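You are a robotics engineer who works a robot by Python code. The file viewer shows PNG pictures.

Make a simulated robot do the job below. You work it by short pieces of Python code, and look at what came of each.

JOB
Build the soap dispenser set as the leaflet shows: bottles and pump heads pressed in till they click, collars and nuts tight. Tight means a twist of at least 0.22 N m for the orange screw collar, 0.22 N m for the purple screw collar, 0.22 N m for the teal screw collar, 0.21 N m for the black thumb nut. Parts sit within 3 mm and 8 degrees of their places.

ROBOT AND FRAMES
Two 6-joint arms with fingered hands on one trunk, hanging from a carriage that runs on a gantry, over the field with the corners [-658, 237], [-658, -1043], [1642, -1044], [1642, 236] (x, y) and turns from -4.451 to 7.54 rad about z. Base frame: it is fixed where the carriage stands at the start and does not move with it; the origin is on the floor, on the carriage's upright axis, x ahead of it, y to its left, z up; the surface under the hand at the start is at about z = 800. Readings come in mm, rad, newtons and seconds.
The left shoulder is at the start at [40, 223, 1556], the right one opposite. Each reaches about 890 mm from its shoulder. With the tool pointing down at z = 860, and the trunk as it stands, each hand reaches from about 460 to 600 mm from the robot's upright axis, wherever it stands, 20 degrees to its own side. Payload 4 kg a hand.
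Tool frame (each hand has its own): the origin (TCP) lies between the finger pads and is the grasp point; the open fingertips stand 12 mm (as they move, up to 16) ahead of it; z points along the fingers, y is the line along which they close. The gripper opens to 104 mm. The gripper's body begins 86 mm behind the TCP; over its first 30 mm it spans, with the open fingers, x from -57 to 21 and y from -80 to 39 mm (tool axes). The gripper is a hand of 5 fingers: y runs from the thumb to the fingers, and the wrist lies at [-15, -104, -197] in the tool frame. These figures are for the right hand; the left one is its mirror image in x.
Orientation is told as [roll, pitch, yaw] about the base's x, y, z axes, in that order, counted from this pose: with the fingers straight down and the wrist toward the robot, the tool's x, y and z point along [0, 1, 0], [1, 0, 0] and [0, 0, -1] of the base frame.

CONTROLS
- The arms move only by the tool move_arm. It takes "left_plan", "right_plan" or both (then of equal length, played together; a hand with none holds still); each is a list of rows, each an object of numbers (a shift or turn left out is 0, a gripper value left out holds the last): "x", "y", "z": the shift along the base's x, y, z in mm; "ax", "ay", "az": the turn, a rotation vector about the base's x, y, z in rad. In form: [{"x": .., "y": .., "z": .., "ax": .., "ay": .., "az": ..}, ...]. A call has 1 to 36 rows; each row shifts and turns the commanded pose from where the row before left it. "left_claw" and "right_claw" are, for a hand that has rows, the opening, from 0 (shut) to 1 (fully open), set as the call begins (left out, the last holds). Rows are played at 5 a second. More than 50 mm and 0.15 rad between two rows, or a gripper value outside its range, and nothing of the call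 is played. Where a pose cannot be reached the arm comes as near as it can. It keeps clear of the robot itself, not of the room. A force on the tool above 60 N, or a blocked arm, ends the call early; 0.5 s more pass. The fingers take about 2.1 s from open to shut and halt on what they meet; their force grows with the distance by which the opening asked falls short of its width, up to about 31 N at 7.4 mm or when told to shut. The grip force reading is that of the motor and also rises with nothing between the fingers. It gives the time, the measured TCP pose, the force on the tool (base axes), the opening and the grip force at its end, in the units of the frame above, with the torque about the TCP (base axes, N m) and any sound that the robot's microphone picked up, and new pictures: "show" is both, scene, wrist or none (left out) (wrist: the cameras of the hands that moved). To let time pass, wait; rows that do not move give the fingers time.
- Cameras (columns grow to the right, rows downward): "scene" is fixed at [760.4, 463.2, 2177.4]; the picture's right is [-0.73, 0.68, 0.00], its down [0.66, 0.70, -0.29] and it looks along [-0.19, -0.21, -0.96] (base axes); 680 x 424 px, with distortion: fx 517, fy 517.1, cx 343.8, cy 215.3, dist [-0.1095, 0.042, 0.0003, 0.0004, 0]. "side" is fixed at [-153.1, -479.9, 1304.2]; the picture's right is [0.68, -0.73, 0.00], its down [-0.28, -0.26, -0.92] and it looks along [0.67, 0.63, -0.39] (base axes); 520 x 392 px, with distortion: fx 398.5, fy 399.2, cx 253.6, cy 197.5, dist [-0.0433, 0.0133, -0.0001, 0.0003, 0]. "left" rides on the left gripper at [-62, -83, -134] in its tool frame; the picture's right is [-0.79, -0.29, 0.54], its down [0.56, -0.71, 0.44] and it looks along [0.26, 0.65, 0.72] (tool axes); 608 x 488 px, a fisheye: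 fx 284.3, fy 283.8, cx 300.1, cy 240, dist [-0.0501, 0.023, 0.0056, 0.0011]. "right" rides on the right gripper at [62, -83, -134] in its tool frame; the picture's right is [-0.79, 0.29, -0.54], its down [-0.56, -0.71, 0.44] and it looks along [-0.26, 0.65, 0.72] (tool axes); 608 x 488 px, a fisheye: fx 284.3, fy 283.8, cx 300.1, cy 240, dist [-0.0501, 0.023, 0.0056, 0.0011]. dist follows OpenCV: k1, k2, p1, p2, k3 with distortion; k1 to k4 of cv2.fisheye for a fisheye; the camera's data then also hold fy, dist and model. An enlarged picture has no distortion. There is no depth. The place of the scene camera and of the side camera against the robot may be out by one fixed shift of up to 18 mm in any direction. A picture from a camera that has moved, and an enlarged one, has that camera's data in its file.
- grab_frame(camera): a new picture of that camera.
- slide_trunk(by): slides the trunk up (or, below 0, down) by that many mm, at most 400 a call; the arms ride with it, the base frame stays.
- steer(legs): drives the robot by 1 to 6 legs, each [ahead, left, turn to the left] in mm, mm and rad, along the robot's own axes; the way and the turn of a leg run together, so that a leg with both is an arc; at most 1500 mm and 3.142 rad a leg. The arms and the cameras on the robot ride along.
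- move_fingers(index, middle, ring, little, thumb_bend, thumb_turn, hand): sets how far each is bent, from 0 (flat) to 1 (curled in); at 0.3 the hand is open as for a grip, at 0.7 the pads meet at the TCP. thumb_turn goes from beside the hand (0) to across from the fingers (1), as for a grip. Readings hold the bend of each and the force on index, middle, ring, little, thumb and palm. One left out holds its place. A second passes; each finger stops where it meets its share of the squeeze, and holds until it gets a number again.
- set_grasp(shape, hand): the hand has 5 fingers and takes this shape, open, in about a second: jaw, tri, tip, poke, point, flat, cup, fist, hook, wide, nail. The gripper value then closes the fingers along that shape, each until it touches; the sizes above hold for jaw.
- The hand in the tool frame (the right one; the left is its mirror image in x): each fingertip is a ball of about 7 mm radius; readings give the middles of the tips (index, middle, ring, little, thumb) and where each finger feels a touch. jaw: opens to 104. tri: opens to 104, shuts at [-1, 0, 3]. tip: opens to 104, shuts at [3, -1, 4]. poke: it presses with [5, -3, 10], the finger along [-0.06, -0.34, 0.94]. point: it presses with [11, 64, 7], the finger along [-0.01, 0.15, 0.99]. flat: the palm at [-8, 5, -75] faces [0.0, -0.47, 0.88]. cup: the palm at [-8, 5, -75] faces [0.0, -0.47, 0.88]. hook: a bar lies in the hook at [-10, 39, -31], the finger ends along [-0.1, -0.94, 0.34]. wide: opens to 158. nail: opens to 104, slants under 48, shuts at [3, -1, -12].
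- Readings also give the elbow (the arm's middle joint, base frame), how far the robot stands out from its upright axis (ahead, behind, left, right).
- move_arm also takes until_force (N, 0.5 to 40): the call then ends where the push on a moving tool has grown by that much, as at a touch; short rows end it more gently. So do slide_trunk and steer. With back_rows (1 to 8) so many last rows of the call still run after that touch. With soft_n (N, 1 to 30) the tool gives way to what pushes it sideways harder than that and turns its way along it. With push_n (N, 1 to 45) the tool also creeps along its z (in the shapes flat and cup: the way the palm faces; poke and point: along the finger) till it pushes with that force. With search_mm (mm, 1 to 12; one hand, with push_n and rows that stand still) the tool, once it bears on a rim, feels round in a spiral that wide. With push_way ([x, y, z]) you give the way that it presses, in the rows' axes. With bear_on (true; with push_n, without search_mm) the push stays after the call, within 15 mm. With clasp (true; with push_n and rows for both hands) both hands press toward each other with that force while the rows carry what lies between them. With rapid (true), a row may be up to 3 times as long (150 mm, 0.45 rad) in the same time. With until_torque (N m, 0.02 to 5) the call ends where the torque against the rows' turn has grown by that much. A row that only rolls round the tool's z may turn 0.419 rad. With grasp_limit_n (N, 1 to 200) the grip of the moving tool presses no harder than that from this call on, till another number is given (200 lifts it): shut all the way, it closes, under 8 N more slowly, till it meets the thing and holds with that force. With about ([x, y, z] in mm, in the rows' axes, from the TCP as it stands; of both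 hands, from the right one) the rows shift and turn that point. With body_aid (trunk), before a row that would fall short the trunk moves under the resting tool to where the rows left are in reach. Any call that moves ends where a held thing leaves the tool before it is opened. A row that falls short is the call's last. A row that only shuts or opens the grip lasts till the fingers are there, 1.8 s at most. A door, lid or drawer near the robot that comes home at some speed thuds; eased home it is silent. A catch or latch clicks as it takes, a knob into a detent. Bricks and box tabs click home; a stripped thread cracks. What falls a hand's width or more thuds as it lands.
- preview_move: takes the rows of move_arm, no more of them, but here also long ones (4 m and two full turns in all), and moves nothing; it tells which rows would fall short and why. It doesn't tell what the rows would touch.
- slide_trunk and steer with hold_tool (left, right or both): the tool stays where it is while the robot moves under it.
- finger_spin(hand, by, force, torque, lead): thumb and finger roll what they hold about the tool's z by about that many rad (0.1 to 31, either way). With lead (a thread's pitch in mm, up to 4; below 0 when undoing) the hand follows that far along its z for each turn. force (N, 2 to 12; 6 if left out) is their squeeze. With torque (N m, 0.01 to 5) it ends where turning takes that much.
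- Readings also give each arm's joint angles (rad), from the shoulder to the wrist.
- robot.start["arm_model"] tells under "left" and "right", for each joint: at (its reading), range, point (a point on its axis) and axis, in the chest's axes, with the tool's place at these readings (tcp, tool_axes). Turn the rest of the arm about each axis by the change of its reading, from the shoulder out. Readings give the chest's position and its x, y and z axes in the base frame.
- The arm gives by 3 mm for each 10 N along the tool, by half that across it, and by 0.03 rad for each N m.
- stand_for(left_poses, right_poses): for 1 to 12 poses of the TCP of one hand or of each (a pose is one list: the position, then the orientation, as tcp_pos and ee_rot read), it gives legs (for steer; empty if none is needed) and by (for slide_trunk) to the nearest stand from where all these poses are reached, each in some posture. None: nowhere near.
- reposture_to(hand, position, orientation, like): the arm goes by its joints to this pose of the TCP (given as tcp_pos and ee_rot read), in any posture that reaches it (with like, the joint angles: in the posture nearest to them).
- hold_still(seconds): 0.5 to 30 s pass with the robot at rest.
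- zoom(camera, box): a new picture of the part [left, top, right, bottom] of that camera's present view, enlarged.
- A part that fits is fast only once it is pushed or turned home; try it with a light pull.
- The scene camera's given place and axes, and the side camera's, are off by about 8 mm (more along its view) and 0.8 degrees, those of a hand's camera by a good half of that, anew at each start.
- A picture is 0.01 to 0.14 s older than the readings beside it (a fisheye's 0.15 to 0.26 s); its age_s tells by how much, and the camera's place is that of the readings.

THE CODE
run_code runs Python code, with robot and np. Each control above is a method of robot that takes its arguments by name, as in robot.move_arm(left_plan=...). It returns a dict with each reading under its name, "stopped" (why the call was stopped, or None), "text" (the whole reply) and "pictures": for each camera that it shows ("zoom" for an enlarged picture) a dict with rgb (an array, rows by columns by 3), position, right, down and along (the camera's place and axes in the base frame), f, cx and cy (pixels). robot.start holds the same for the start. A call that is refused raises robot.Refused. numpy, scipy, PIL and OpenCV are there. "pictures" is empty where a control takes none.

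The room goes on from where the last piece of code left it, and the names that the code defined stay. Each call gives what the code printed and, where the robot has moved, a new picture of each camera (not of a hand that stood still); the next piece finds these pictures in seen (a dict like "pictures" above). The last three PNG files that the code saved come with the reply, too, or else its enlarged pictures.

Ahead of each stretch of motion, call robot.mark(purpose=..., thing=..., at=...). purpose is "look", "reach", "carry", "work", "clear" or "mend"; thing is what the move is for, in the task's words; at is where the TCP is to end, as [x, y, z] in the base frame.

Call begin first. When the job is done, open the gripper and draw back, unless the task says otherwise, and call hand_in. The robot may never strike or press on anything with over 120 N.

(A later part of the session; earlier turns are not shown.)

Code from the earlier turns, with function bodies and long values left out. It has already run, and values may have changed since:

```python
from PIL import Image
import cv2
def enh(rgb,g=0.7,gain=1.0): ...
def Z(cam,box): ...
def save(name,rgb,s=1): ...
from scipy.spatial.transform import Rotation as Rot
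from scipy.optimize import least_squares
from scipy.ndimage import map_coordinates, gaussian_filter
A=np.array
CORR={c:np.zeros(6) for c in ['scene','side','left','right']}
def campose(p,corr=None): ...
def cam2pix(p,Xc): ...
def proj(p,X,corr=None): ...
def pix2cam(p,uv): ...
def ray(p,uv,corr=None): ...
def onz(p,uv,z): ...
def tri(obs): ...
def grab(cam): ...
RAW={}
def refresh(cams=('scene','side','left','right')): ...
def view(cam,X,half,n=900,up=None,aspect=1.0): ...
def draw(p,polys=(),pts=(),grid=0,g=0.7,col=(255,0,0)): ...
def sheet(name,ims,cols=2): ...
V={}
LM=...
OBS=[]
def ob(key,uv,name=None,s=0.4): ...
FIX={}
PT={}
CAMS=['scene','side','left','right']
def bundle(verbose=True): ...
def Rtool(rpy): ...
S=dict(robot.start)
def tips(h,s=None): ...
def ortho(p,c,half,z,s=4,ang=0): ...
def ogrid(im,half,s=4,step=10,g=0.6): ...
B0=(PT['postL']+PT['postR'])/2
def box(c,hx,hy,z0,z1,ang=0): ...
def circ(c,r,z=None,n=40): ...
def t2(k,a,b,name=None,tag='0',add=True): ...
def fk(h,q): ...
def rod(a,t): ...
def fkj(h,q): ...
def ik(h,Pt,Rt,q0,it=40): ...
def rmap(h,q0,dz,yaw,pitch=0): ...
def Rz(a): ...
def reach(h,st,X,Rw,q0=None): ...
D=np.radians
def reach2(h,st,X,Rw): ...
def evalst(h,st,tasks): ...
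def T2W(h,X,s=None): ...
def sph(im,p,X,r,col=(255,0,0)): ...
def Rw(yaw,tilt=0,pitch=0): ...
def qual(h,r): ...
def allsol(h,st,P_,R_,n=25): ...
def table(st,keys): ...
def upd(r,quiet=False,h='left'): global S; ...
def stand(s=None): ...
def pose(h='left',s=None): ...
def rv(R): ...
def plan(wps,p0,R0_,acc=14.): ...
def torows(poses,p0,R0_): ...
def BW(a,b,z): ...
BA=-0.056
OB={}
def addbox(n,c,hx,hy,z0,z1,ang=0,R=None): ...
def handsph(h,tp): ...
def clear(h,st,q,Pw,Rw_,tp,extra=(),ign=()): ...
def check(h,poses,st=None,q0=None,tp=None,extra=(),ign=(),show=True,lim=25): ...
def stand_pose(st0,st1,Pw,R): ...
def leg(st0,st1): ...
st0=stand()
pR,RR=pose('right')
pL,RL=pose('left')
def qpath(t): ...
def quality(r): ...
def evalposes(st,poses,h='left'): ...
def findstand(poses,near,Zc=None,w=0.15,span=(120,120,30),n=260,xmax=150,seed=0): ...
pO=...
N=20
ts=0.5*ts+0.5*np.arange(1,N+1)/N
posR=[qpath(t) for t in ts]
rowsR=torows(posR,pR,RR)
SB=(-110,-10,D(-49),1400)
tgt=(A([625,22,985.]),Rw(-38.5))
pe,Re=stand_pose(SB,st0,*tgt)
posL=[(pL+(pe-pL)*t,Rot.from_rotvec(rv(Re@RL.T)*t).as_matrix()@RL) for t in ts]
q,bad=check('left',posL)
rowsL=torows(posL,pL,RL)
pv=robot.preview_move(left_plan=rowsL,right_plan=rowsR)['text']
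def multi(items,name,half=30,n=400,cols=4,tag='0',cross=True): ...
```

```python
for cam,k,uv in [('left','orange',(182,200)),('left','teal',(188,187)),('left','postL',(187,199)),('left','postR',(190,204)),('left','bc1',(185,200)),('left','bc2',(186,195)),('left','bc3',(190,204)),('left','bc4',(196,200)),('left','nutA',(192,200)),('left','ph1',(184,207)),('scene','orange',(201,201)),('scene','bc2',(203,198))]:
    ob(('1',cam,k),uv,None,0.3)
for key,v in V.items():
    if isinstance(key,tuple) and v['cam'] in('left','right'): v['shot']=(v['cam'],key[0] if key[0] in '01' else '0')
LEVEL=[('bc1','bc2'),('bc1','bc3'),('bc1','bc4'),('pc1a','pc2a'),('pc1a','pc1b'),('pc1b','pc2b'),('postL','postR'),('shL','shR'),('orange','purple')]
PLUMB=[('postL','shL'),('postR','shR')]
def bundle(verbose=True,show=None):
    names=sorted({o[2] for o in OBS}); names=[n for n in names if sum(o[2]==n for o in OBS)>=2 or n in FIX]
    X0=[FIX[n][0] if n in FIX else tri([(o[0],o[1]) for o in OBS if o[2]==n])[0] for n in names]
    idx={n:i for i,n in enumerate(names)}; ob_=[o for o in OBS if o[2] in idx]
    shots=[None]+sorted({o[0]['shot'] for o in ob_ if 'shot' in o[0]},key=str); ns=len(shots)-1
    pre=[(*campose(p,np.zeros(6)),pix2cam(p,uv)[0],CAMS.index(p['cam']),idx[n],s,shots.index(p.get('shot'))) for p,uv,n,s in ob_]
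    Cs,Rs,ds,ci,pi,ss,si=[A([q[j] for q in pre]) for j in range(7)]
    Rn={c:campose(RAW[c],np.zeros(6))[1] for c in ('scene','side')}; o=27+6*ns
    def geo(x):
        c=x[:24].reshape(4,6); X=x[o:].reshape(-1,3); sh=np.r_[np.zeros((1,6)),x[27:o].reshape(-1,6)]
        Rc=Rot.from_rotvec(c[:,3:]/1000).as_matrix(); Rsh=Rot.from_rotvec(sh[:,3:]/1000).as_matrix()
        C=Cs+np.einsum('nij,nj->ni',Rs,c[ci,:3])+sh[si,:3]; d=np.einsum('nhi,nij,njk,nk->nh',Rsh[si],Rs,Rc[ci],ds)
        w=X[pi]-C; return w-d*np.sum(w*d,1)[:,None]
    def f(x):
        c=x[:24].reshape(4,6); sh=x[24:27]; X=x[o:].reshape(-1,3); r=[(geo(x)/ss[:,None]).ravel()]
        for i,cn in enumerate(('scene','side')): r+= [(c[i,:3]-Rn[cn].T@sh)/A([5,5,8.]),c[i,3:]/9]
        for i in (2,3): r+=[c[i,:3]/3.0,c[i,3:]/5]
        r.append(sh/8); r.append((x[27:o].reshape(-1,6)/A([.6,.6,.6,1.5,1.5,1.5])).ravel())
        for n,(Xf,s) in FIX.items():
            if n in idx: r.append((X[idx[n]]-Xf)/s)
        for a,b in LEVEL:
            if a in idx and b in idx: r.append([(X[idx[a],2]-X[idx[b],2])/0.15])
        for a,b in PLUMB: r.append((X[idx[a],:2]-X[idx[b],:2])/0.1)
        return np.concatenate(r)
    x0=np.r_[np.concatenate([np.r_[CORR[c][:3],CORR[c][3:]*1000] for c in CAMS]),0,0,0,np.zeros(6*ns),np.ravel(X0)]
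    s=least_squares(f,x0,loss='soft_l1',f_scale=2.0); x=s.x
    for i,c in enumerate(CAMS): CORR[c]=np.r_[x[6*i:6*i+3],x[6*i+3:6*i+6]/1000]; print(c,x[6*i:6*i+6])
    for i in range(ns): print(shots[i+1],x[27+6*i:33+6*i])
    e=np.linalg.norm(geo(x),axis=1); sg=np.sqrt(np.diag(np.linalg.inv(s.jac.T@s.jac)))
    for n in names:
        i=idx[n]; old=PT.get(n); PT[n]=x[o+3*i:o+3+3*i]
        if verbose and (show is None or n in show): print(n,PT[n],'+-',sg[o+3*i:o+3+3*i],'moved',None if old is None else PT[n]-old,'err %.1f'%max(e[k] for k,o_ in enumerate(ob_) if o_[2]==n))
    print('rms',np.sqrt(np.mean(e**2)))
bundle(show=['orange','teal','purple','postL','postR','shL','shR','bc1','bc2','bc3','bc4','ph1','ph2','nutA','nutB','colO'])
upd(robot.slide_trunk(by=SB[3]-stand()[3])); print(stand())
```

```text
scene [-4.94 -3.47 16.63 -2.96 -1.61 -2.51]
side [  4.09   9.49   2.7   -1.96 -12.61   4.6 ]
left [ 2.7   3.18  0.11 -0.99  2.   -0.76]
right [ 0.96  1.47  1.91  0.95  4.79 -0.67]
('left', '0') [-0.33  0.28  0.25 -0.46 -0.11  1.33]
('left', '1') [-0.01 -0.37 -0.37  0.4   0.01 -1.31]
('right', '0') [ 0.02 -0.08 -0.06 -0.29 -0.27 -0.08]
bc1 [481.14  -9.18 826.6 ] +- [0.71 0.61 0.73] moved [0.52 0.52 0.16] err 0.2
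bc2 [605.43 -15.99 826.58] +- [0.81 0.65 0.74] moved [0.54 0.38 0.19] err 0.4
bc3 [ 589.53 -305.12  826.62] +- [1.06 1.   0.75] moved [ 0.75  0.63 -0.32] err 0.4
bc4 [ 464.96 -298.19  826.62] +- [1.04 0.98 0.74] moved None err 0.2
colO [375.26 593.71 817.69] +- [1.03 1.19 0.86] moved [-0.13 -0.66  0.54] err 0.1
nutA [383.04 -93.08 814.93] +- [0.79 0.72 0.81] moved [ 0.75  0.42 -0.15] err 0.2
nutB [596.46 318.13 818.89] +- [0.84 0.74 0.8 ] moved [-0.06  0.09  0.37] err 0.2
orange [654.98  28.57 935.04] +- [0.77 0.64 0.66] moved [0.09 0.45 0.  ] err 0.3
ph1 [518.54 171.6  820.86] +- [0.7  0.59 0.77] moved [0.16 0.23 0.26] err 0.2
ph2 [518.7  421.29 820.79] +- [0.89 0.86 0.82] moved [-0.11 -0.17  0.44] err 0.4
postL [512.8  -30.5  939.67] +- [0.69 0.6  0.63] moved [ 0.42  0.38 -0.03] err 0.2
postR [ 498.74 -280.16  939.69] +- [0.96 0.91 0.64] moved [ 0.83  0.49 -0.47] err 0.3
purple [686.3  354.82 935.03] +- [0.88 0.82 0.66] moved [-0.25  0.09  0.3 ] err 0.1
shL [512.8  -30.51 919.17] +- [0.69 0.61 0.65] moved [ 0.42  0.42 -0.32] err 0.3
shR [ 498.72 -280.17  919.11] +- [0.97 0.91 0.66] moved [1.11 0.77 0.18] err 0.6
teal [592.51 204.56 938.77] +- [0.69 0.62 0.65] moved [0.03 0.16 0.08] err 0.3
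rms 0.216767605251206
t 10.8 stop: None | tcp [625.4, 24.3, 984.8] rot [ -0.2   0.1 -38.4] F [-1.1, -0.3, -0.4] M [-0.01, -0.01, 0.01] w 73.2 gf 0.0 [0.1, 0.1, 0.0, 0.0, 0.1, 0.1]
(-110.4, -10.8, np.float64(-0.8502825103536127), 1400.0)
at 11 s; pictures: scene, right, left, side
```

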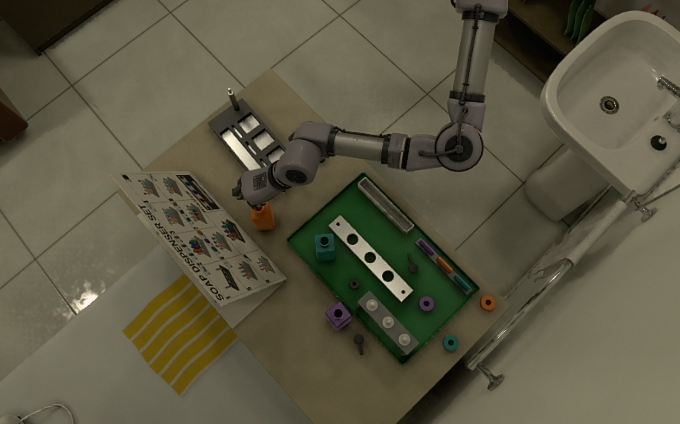

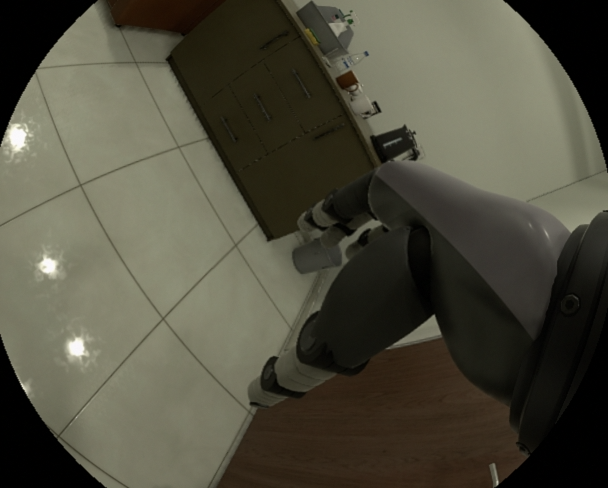

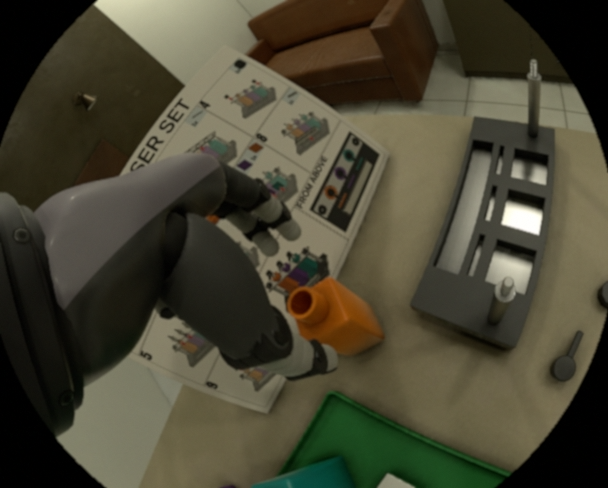

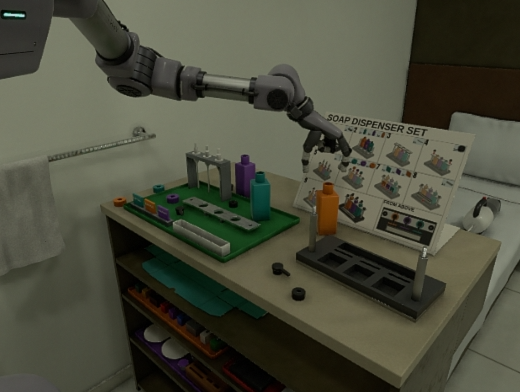

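```python
def setbase():
    global B0,BA
    B0=(PT['shL']+PT['shR'])/2; d=PT['shL']-PT['shR']; BA=float(np.arctan2(-d[0],d[1])); print('base',B0,np.degrees(BA))
setbase()
H='left'
def go(wps,claw=None,ign=(),extra=(),tp=None,dry=False,minclear=2.0,acc=14.,quiet=False,**kw):
    p0,R_=pose(H); poses=plan(wps,p0,R_,acc); rows=torows(poses,p0,R_)
    q=A(S[H+'_joint angles'],float); st=stand()
    qe,bad=check(H,poses,tp=tp,extra=extra,ign=ign)
    if dry: return poses
    assert not bad and len(rows)<=36,'not reachable or too long'
    mc=min([99]+[d for i,(Pw,R) in enumerate(poses) for n,(d,w) in clear(H,st,qe,Pw,R,tp if tp is not None else S[H+'_fingertips'],extra,ign).items() if w not in('fore','upper')])
    assert mc>minclear,'clearance %.1f'%mc
    pv=robot.preview_move(left_plan=rows)['text']; assert 'every row is in reach' in pv,pv
    if claw is not None: kw['left_claw']=claw
    r=upd(robot.move_arm(left_plan=rows,**kw),quiet)
    print('   off target',pose(H)[0]-poses[-1][0],np.degrees(rv(pose(H)[1]@poses[-1][1].T)))
    return r
def grip(v,**kw):
    r=upd(robot.move_arm(left_plan=[{}],left_claw=v,**kw)); print('   tips',S['left_fingertips']); return r
X=PT['orange']; Rg=Rw(-38.5)
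go([([X[0],X[1],950],Rg,25,25),([X[0],X[1],898],Rg,18)],ign=('orange',))
refresh(('side','scene','left'))
def bottle_model(c,z0,yaw,R=None):
    L=box([0,0],23.5,23.5,0,110,0)+[circ([0,0,110],13.2),circ([0,0,134],13.2),circ([0,0,134],10.2)]
    R=Rz(yaw) if R is None else R
    return [A(l,float)@R.T+A([c[0],c[1],z0]) for l in L]
def tipsim(im,v):
    for X_ in tips('left'): sph(im,v,X_,7,(0,255,0))
    return im
def look(X,half,polys=(),cams=('side','left','scene'),n=540,name='a.png',grid=0,tp=True,cols=3,g=0.65):
    ims=[]; vs={}
    for c in cams:
        v=view(c,X,half,n); vs[c]=v; im=draw(v,polys,grid=grid,g=g)
        ims.append(tipsim(im,v) if tp else im)
    sheet(name,ims,cols); return vs
vs=look([X[0],X[1],905],60,bottle_model(X,801,D(-38.5)))
```

```text
base [ 505.76 -155.34  919.14] -3.229558465244618
left 6 rows; unreachable [] margins [1.03 1.17 0.88 2.07 1.14 2.69] min|q6| 0.80 max dq 0.11 near: {'orangeN': (8.5, 'hand20', 5)}
t 12.3 stop: None | tcp [653.6, 28.4, 898.1] rot [  0.1   0.  -38.6] F [0.3, -0.3, -1.0] M [0.02, 0.02, 0.01] w 73.2 gf 0.1 [0.1, 0.0, 0.1, 0.0, 0.0, 0.0]
   >> left joints allow a turn about the tool's z of: [0.873, -2.094]
   off target [-1.38 -0.17  0.1 ] [ 0.04 -0.04 -0.06]
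at 12 s; pictures: scene, left, side, a.png
```

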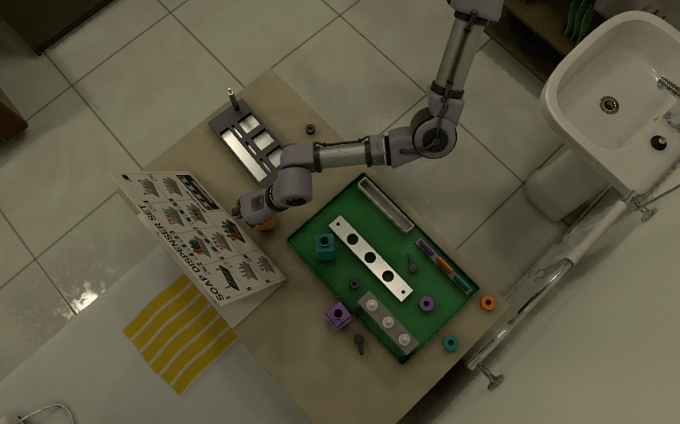

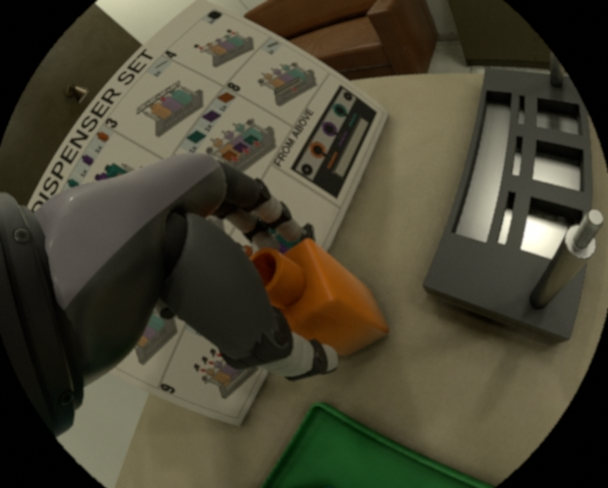

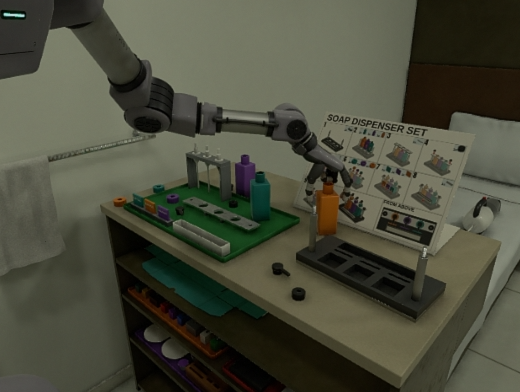

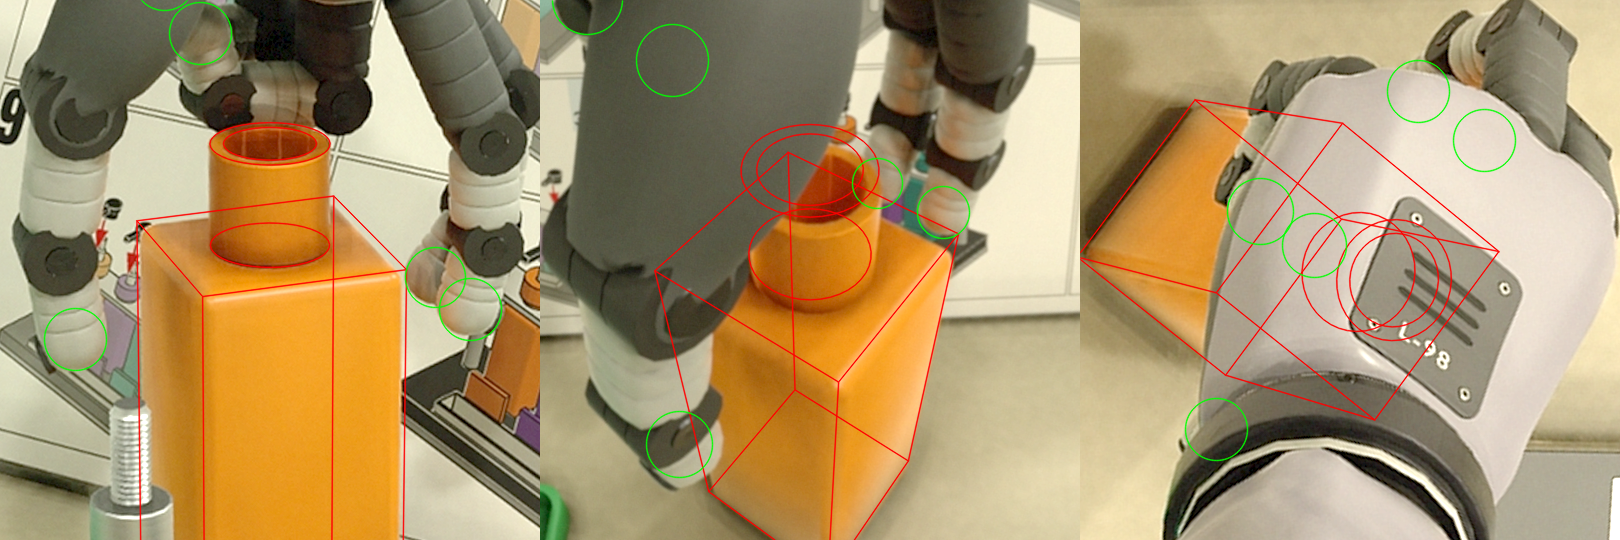

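```python
old=RAW['left']['position']
refresh(('side','scene','left')); print(old,RAW['left']['position'],RAW['left']['age_s'])
vs=look([X[0],X[1],905],60,bottle_model(X,801,D(-38.5)),cams=('left',),n=800)
multi([('left',k) for k in ['postL','bc1','bc2','bc3']],'b.png',half=20,tag='2')
```

```text
[ 550.3   32.2 1033. ] [ 550.3   32.2 1033. ] 0.246
at 12 s; pictures: b.png
```

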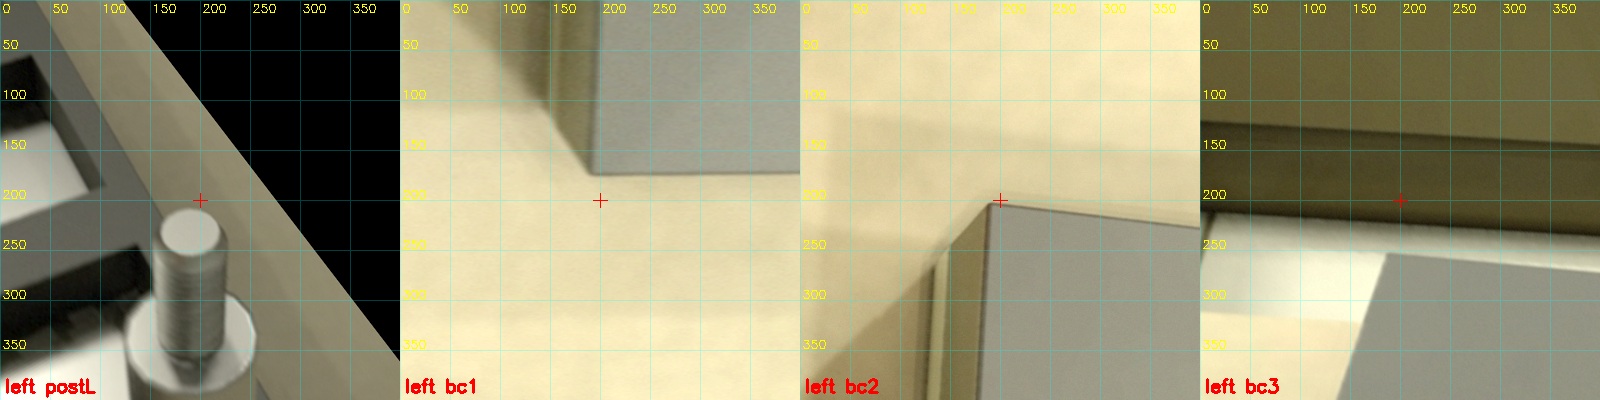

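```python
grip(0.0)
refresh(('side','scene','left'))
vs=look([X[0],X[1],880],80,bottle_model(X,801,D(-38.5)),cams=('side','left'),n=760)
multi([('left',k) for k in ['postL','bc1','bc2','bc3']],'b.png',half=20,tag='2')
```

```text
t 14.4 stop: None | tcp [653.7, 28.2, 898.5] rot [  0.1   0.  -38.4] F [-0.6, -0.9, 0.1] M [-0.03, 0.02, 0.0] w 36.4 gf 31.1 [15.8, 14.9, 0.1, 0.0, 30.6, 0.0]
   >> left joints allow a turn about the tool's z of: [0.873, -2.094]
   tips [[-8.3, 27.4, 3.9], [9.8, 27.9, 4.4], [25.9, -6.6, -60.3], [42.1, -10.4, -66.4], [1.1, -29.0, 2.4]]
at 14 s; pictures: scene, left, side, b.png
```

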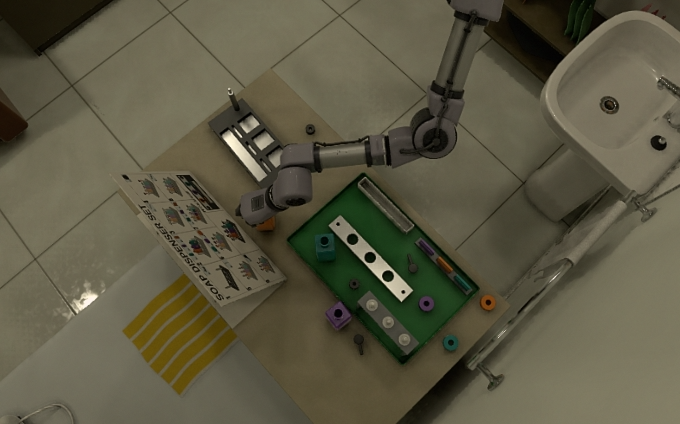

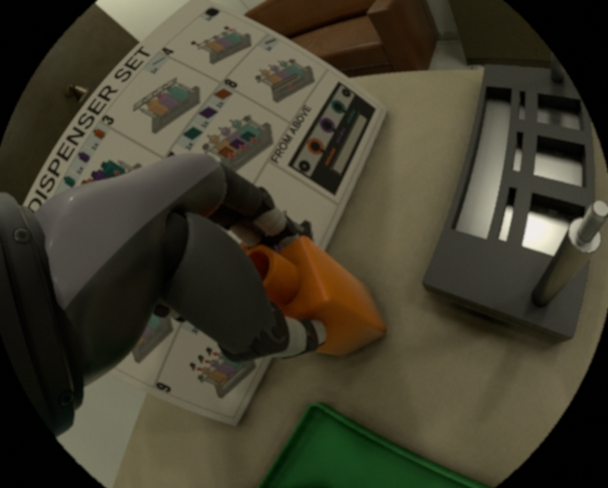

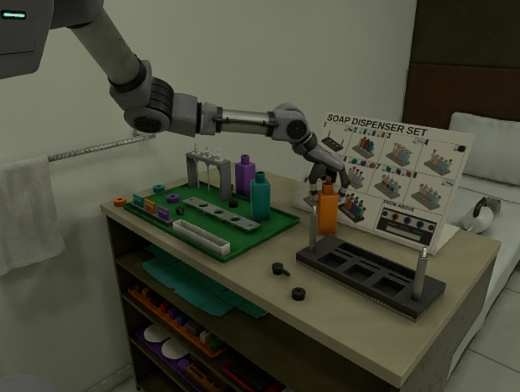

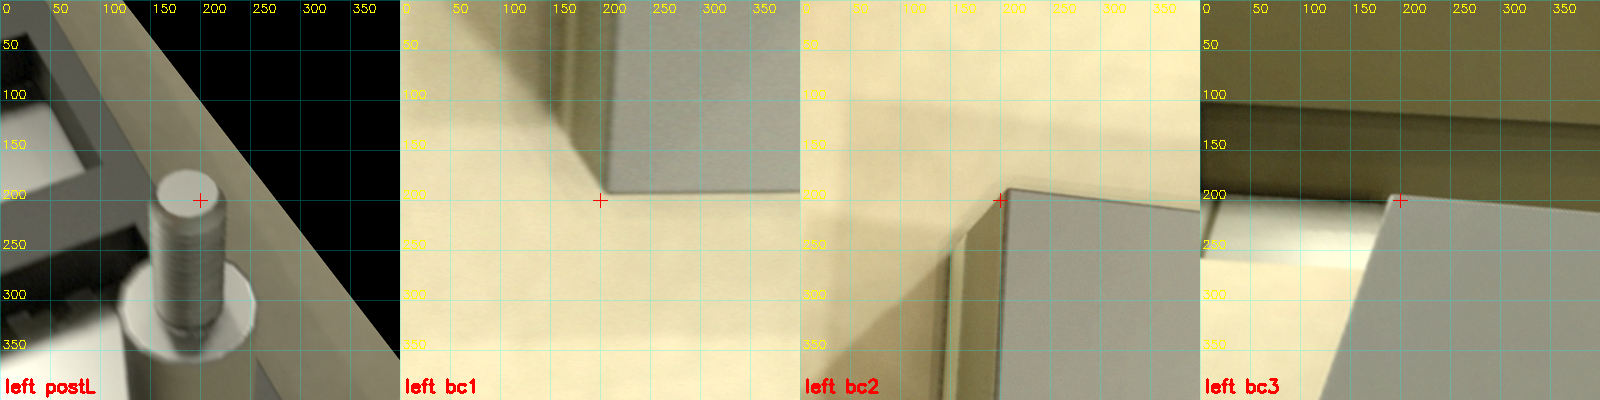

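```python
def sheet(name,ims,cols=2):
    cols=min(cols,len(ims)); h=max(i.shape[0] for i in ims); w=max(i.shape[1] for i in ims); rows=(len(ims)+cols-1)//cols
    Sh=np.zeros((rows*h,cols*w,3),np.uint8)
    for k,i in enumerate(ims): Sh[k//cols*h:k//cols*h+i.shape[0],k%cols*w:k%cols*w+i.shape[1]]=i
    Image.fromarray(Sh).save(name)
for key in V:
    if isinstance(key,tuple) and key[0]=='2': V[key]['shot']=('left','2')
for k,uv in [('postL',(187,193)),('bc1',(208,192)),('bc2',(208,188)),('bc3',(191,194))]: ob(('2','left',k),uv,None,0.3)
bundle(show=['orange','shL','shR']); setbase()
vs=look([X[0],X[1],870],80,bottle_model(X,801,D(-38.5)),cams=('side','left'),n=780)
```

```text
scene [-4.59 -3.69 16.28 -3.06 -1.9  -2.18]
side [  3.83   9.77   2.26  -1.74 -12.29   4.4 ]
left [ 2.89  3.79 -0.08 -0.37  1.64 -0.87]
right [ 1.07  1.58  1.81  1.03  5.12 -0.48]
('left', '0') [-0.12  0.18  0.31 -0.6  -0.25  1.19]
('left', '1') [ 0.08 -0.73 -0.14  0.19 -0.03 -1.52]
('left', '2') [-0.2   0.52 -0.27  0.37  0.01  0.26]
('right', '0') [ 0.01 -0.09 -0.05 -0.29 -0.29 -0.1 ]
orange [654.92  28.39 935.1 ] +- [0.73 0.61 0.65] moved [-0.06 -0.18  0.06] err 0.3
shL [512.7  -30.71 919.17] +- [0.65 0.57 0.64] moved [-0.1 -0.2 -0. ] err 0.3
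shR [ 498.54 -280.43  919.11] +- [0.89 0.81 0.65] moved [-0.18 -0.26  0.  ] err 0.6
rms 0.21400959088775004
base [ 505.62 -155.57  919.14] -3.2474493997804346
at 14 s; pictures: a.png
```

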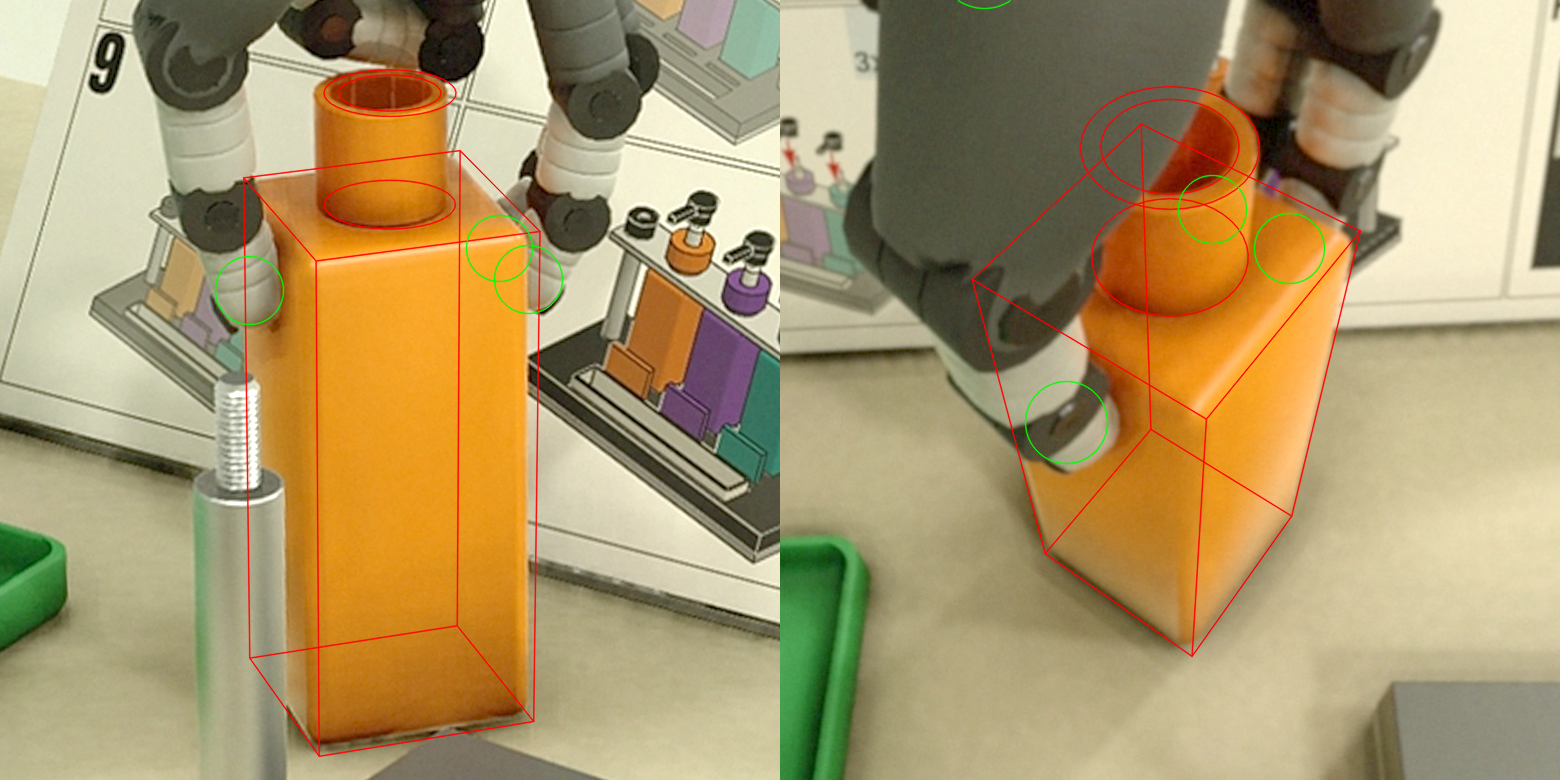

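```python
from scipy.spatial import ConvexHull
def rbox(hx,hy,z0,z1,r):
    pts=[]
    dirs=[A([np.cos(e)*np.cos(a),np.cos(e)*np.sin(a),np.sin(e)]) for e in np.linspace(0,np.pi/2,4) for a in np.linspace(0,np.pi/2,5)]
    for sx in(1,-1):
        for sy in(1,-1):
            for sz,zc in((1,z1-r),(-1,z0+r)):
                pts+=[A([sx*(hx-r),sy*(hy-r),zc])+r*d*[sx,sy,sz] for d in dirs]
    return A(pts)
def cyl(r,z0,z1,n=48,c=(0,0)): return np.r_[circ([c[0],c[1],z0],r,n=n)[:-1],circ([c[0],c[1],z1],r,n=n)[:-1]]
def huelike(h0,w=14,smin=0.45):
    def L(rgb):
        hsv=cv2.cvtColor(cv2.GaussianBlur(rgb,(0,0),1.0).astype(np.float32)/255,cv2.COLOR_RGB2HSV)
        dh=np.abs((hsv[...,0]-h0+180)%360-180)
        return np.clip(1.5-dh/w/1.0*0.75,0,1)*np.clip((hsv[...,1]-smin+0.15)/0.3,0,1)
    return L
LK={'orange':huelike(31,12,0.68),'teal':huelike(168,22,0.45),'purple':huelike(290,40,0.3)}
def silhouette(v,parts,c,R,step=7):
    out=[]; hulls=[]
    for Pm in parts:
        q=proj(v,Pm@R.T+c); hl=ConvexHull(q); hulls.append((q[hl.vertices],Pm[hl.vertices],hl.equations))
    for k,(q,Pm,eq) in enumerate(hulls):
        q2=np.roll(q,-1,0); P2=np.roll(Pm,-1,0); ln=np.linalg.norm(q2-q,axis=1); cu=np.r_[0,np.cumsum(ln)]
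        s=np.arange(0,cu[-1],step); i=np.minimum(np.searchsorted(cu,s,side='right')-1,len(q)-1); t=((s-cu[i])/np.maximum(ln[i],1e-9))[:,None]
        Xm=Pm[i]+t*(P2[i]-Pm[i]); uv=proj(v,Xm@R.T+c); tg=(q2-q)[i]/np.maximum(ln[i],1e-9)[:,None]; nr=np.c_[tg[:,1],-tg[:,0]]
        keep=np.ones(len(uv),bool)
        for j,(_,_,e2) in enumerate(hulls):
            if j!=k: keep&=(uv@e2[:,:2].T+e2[:,2]).max(1)>2
        out.append((Xm[keep],uv[keep],nr[keep]))
    return [np.concatenate([o[j] for o in out]) for j in range(3)]
def occluded(v,Xw,sp):
    C=campose(v)[0]; d=Xw-C; Ln=np.linalg.norm(d,axis=1); d=d/Ln[:,None]; occ=np.zeros(len(Xw),bool)
    for c,r in sp:
        t=d@(c-C); m=np.linalg.norm((c-C)-d*t[:,None],axis=1)
        if np.linalg.norm(c-C)>r+5: occ|=(m<r)&(t<Ln+3)&(t>0)
    return occ
def fit(vs,parts,c,R,like=None,ranges=(4,2.5,1.2,0.8),sig=(3,3,3,2,2,3),pivot=None,zmin=None,name='a.png',extra=(),occ=True,cols=3,mask=None,g=0.65):
    """fit the outline of convex parts; returns position and rotation"""
    c=A(c,float); c_0,R_0=c.copy(),R.copy(); pivot=np.zeros(3) if pivot is None else A(pivot,float)
    sp=[(T2W(H,X_),r+1) for X_,r in handsph(H,S[H+'_fingertips'])[2:]] if occ else []
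    Ls=[(like(v['rgb'])[...,None] if like else cv2.GaussianBlur((v['rgb'].astype(np.float32)/np.percentile(v['rgb'],99))**0.6,(0,0),1.2)) for v in vs]
    x=np.zeros(6)
    def P_(x):
        Rn=Rot.from_rotvec(D(x[3:])).as_matrix()@R_0; return c_0+R_0@pivot+x[:3]-Rn@pivot,Rn
    for rg in ranges:
        c,R=P_(x); data=[]
        for v,L in zip(vs,Ls):
            Xm,uv,nr=silhouette(v,parts,c,R); Xw=Xm@R.T+c; Hh,Ww=L.shape[:2]
            k=~occluded(v,Xw,sp)&(uv[:,0]>8)&(uv[:,1]>8)&(uv[:,0]<Ww-8)&(uv[:,1]<Hh-8)
            if zmin is not None: k&=Xw[:,2]>zmin
            if mask is not None: k&=mask(v,Xm,Xw)
            Xm,uv,nr=Xm[k],uv[k],nr[k]; n=int(rg/v['mmpp'])+3; s=np.arange(-n,n+0.01,0.5)
            pts=uv[:,None]+nr[:,None]*s[None,:,None]
            pr=np.stack([map_coordinates(L[...,ch],[pts[...,1],pts[...,0]],order=1,mode='nearest') for ch in range(L.shape[2])],-1)
            gq=pr[:,:-6]-pr[:,6:]; sc=gq[...,0] if like else np.linalg.norm(gq,axis=2); s2=s[3:-3]
            j=np.argmax(sc*(1-0.3*(s2/n)**2),axis=1); b=sc[np.arange(len(j)),j]; k=(b>(0.25 if like else 0.05))&(j>0)&(j<len(s2)-1)
            data.append((v,Xm[k],uv[k]+nr[k]*s2[j[k]][:,None],nr[k]))
        def f(x):
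            c,R=P_(x); return np.concatenate([np.sum((proj(v,Xm@R.T+c)-u)*nr,1)*v['mmpp']/0.25 for v,Xm,u,nr in data if len(Xm)]+[x/A(sig,float)*2])
        x=least_squares(f,x,loss='cauchy',f_scale=max(1.0,rg/1.2)).x
    c,R=P_(x); ims=[]
    for v,Xm,u,nr in data:
        im=draw(v,extra,g=g,col=(0,120,255))
        for p_ in silhouette(v,parts,c,R,3)[1]: cv2.circle(im,(int(p_[0]*16),int(p_[1]*16)),10,(255,0,0),-1,cv2.LINE_AA,4)
        for p_ in u: cv2.circle(im,(int(p_[0]*16),int(p_[1]*16)),16,(0,255,0),-1,cv2.LINE_AA,4)
        ims.append(im)
        if len(Xm): e=np.sum((proj(v,Xm@R.T+c)-u)*nr,1)*v['mmpp']; print('   ',v['cam'],len(e),'pts, median |e| %.2f mean %.2f'%(np.median(np.abs(e)),np.median(e)))
    if name: sheet(name,ims,cols)
    print('   fit',c,'rpy',np.degrees(Rot.from_matrix(R).as_euler('xyz')),'change',x)
    return c,R
BOT=[rbox(23.4,23.4,0,110,2.8),cyl(13.2,108,134)]
c,R=fit([vs['side'],vs['left']],BOT,[X[0],X[1],801],Rz(D(-38.5)),LK['orange'],pivot=[0,0,95])
def inhand(c,R):
    p,Rt=pose(H); return Rt.T@(c-p),Rt.T@R
def tcp_for(ih,c,R):
    Rt=R@ih[1].T; return A(c)-Rt@ih[0],Rt
def now(ih):
    p,Rt=pose(H); return p+Rt@ih[0],Rt@ih[1]
IH=inhand(c,R); print(IH)
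```

```text
side 159 pts, median |e| 0.29 mean 0.07
    left 80 pts, median |e| 0.43 mean -0.14
   fit [654.21  29.06 801.88] rpy [  0.84  -0.78 -38.07] change [-2.64  0.19  0.86  0.18 -1.13  0.43]
(array([ 0.9 , -0.14, 96.62]), array([[ 0.01,  1.  , -0.01],
       [ 1.  , -0.01, -0.01],
       [-0.01, -0.01, -1.  ]]))
at 14 s; pictures: a.png
```

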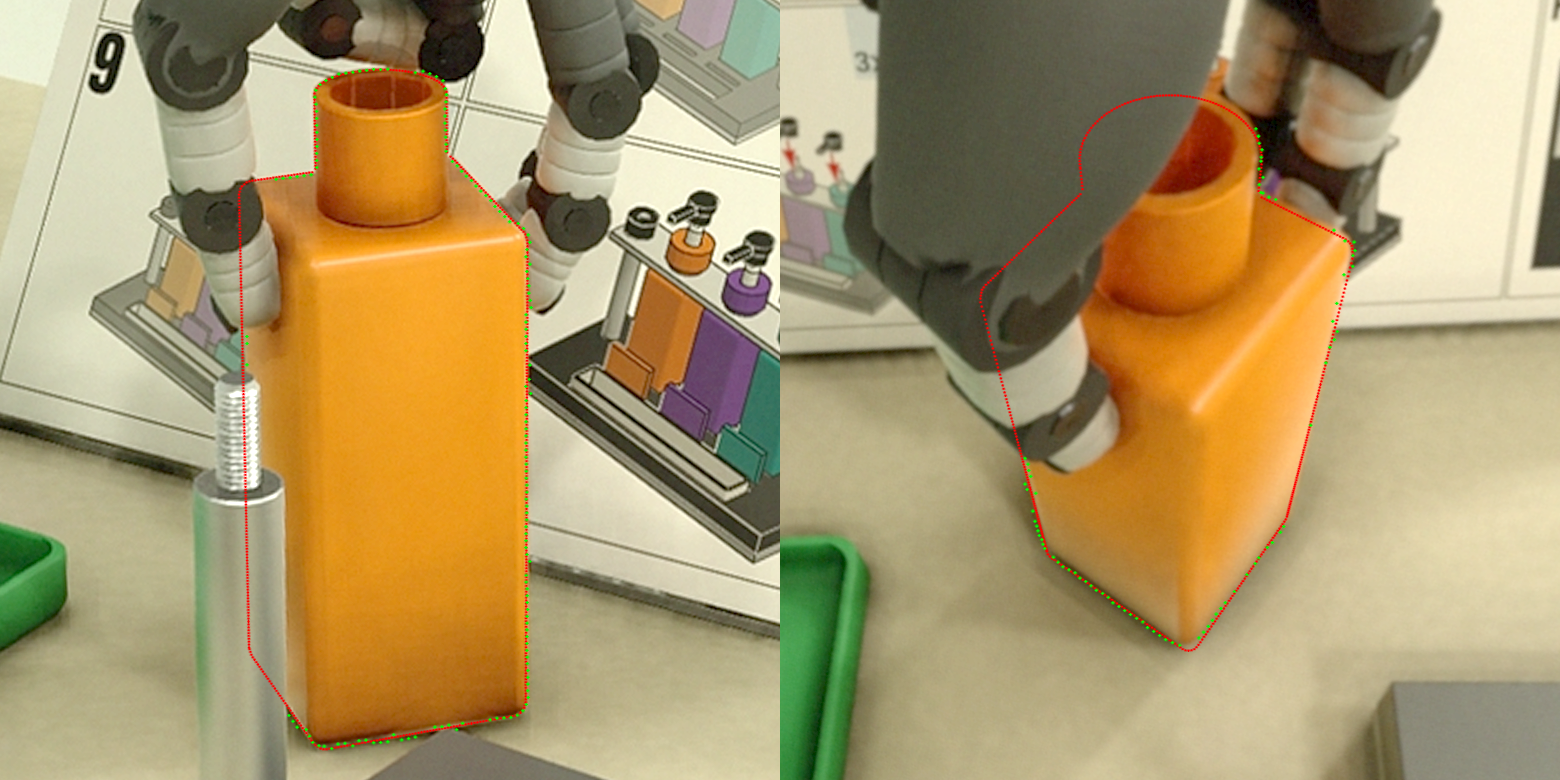

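```python
def go(wps,claw=None,ign=(),extra=(),tp=None,dry=False,minclear=2.0,acc=14.,quiet=False,settle=0,**kw):
    p0,R_=pose(H); poses=plan(wps,p0,R_,acc); rows=torows(poses,p0,R_)+[{}]*settle
    st=stand(); qe,bad=check(H,poses,tp=tp,extra=extra,ign=ign)
    if dry: return poses
    assert not bad and len(rows)<=36,'not reachable or too long'
    mc=min([99]+[d for i,(Pw,R) in enumerate(poses) for n,(d,w) in clear(H,st,qe,Pw,R,tp if tp is not None else S[H+'_fingertips'],extra,ign).items() if w not in('fore','upper')])
    assert mc>minclear,'clearance %.1f'%mc
    pv=robot.preview_move(left_plan=rows)['text']; assert 'every row is in reach' in pv,pv
    if claw is not None: kw['left_claw']=claw
    r=upd(robot.move_arm(left_plan=rows,**kw),quiet)
    print('   off target',pose(H)[0]-poses[-1][0],np.degrees(rv(pose(H)[1]@poses[-1][1].T)))
    return r
def base_lines(z=826.6):
    L=[box(BW(29.7,0,0),62.4,145,z,z,BA)[0],box(BW(70.3,0,0),15.7,95.8,z,z,BA)[0]]
    for b in(-68,0,68): L+=[box(BW(0,b,0),24.75,24.75,z,z,BA)[0],box(BW(42.2,b,0),3.5,24.75,z,z,BA)[0]]
    for b in(-125,125): L+=[circ(BW(0,b,919.15),7.7),circ(BW(0,b,939.7),3)]
    return L
HB=[((sx*17,sy*17,z),8) for sx in(1,-1) for sy in(1,-1) for z in(20,55,88)]
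del OB['orange'],OB['orangeN']
pt,Rt=tcp_for(IH,BW(0,-68,834),Rz(BA)); p0,R_=pose(H)
robot.mark(purpose='carry',thing='orange bottle',at=[float(v) for v in pt-[0,0,25]])
go([(p0+[0,0,50],R_,25,35),(pt+[0,0,20],Rt,40,18),(pt,Rt,10)],extra=HB,ign=('table',),settle=2)
def hover_bottle(k,b):
    global IH,vs
    refresh(('side','left','scene')); c,R=now(IH)
    vs=[view('side',c+[0,0,55],85,780),view('left',c+[0,0,20],60,780)]
    c,R=fit(vs,BOT,c,R,LK[k],pivot=[0,0,95],extra=base_lines(),sig=(2,2,2,2,2,2))
    IH=inhand(c,R); print('bottom centre off the pocket (a,b,z):',Rz(-BA)@(c-BW(0,b,826.6)),'yaw off',np.degrees(Rot.from_matrix(Rz(-BA)@R).as_euler('xyz')))
    return c,R
c,R=hover_bottle('orange',-68)
```

```text
left 13 rows; unreachable [] margins [1.16 0.36 0.88 2.09 0.68 2.17] min|q6| 0.82 max dq 0.18 near: {'base': (7.7, 'held', 12), 'postR': (24.7, 'held', 12)}
t 17.5 stop: None | tcp [504.5, -223.3, 931.1] rot [-0.7  0.8 -3.8] F [0.0, -0.4, -0.2] M [0.0, 0.0, 0.01] w 36.0 gf 31.0 [16.1, 14.4, 0.0, 0.1, 30.5, 0.1]
   >> left joints allow a turn about the tool's z of: [2.618, -1.571]
   off target [ 1.27 -0.18  0.49] [ 0.1   0.02 -0.21]
    side 188 pts, median |e| 0.14 mean 0.00
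    left 128 pts, median |e| 0.60 mean -0.60
   fit [ 504.57 -222.24  832.52] rpy [-0.19 -0.12 -3.36] change [ 1.36  1.72 -1.96 -0.3  -0.13  0.1 ]
bottom centre off the pocket (a,b,z): [2.73 1.37 5.92] yaw off [-0.19 -0.12 -0.11]
at 18 s; pictures: scene, left, side, a.png
```

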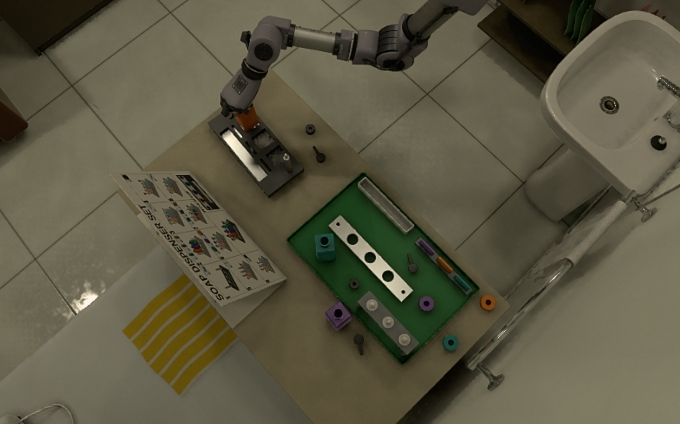

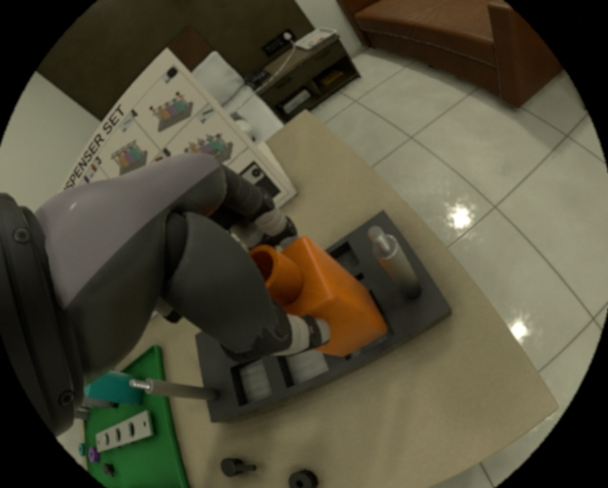

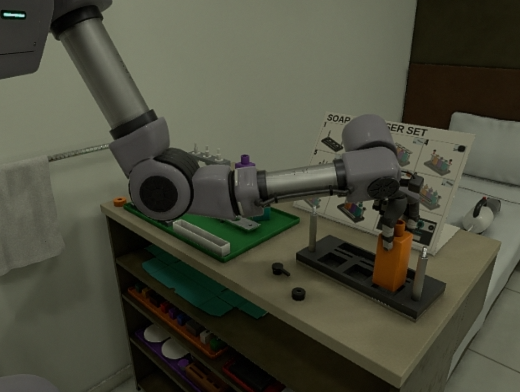

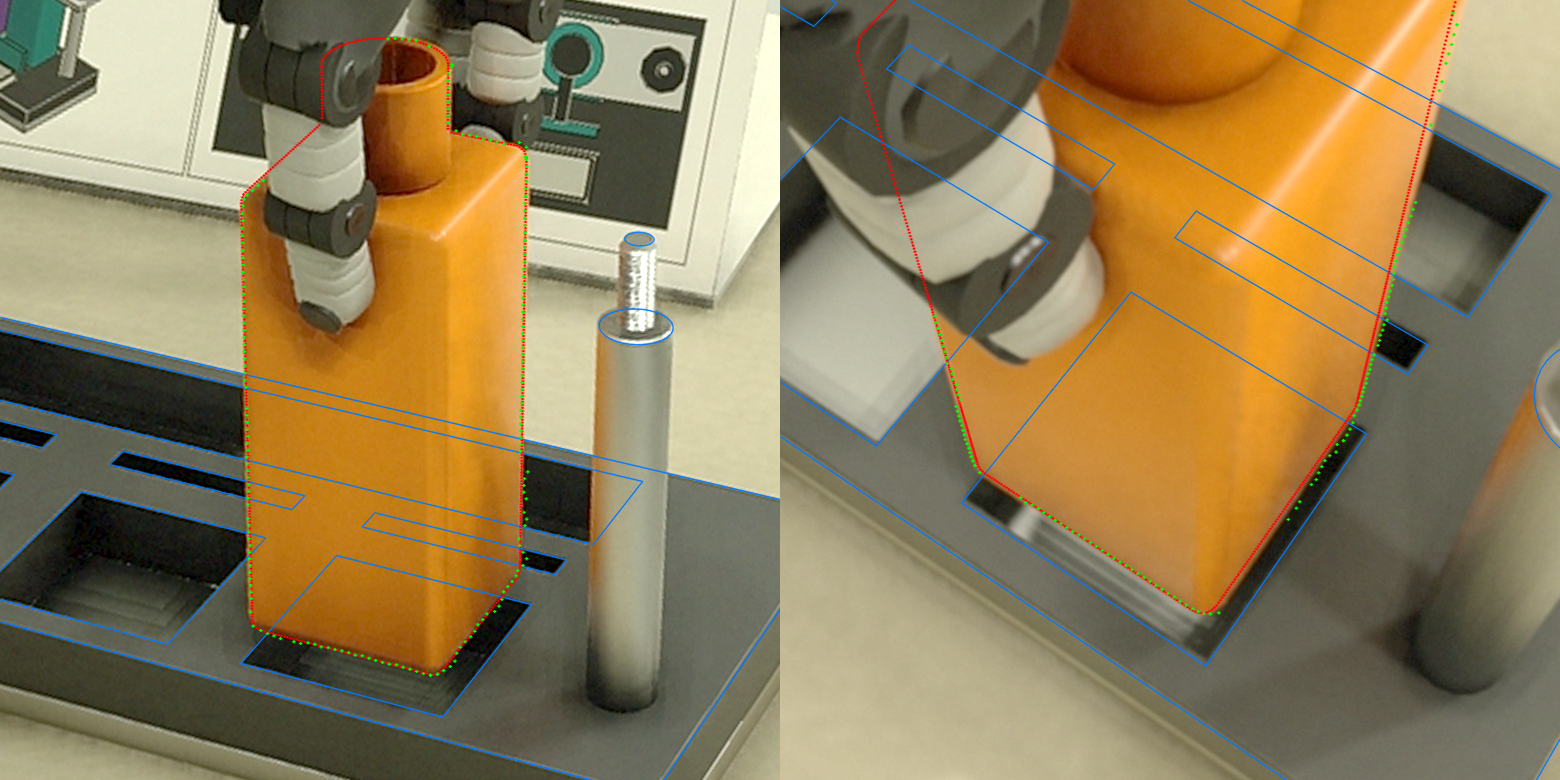

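```python
def chroma(k):
    w={'orange':A([1,-0.2,-0.8]),'teal':A([-1,0.4,0.6]),'purple':A([0.3,-1,0.7])}[k]
    def L(rgb):
        a=cv2.GaussianBlur(rgb.astype(np.float32),(0,0),1.0); m=a@w; return np.clip(m/max(np.percentile(m,95),1)*2.0,-0.5,2.5).astype(np.float32)
    return L
vs=[view('side',c+[0,0,55],85,540),view('left',c+[0,0,20],60,540),view('scene',c+[0,0,30],60,540)]
for like in (None,chroma('orange')):
    c2,R2=fit(vs,BOT,c,R,like,pivot=[0,0,95],extra=base_lines(),sig=(3,3,3,2,2,2),ranges=(2,1.2,0.8))
    print(Rz(-BA)@(c2-BW(0,-68,826.6)))
```

```text
side 119 pts, median |e| 0.20 mean 0.01
    left 119 pts, median |e| 0.22 mean -0.20
    scene 97 pts, median |e| 0.07 mean -0.02
   fit [ 504.14 -222.88  833.61] rpy [ 0.18 -0.73 -3.23] change [-1.48 -1.19  1.08  0.33 -0.63  0.13]
[2.34 0.71 7.01]
    side 141 pts, median |e| 0.16 mean 0.01
    left 117 pts, median |e| 0.22 mean -0.22
    scene 93 pts, median |e| 0.21 mean -0.12
   fit [ 504.07 -222.76  833.86] rpy [ 0.31 -0.96 -3.31] change [-1.95 -1.26  1.32  0.45 -0.87  0.05]
[2.26 0.83 7.26]
at 18 s; pictures: a.png
```

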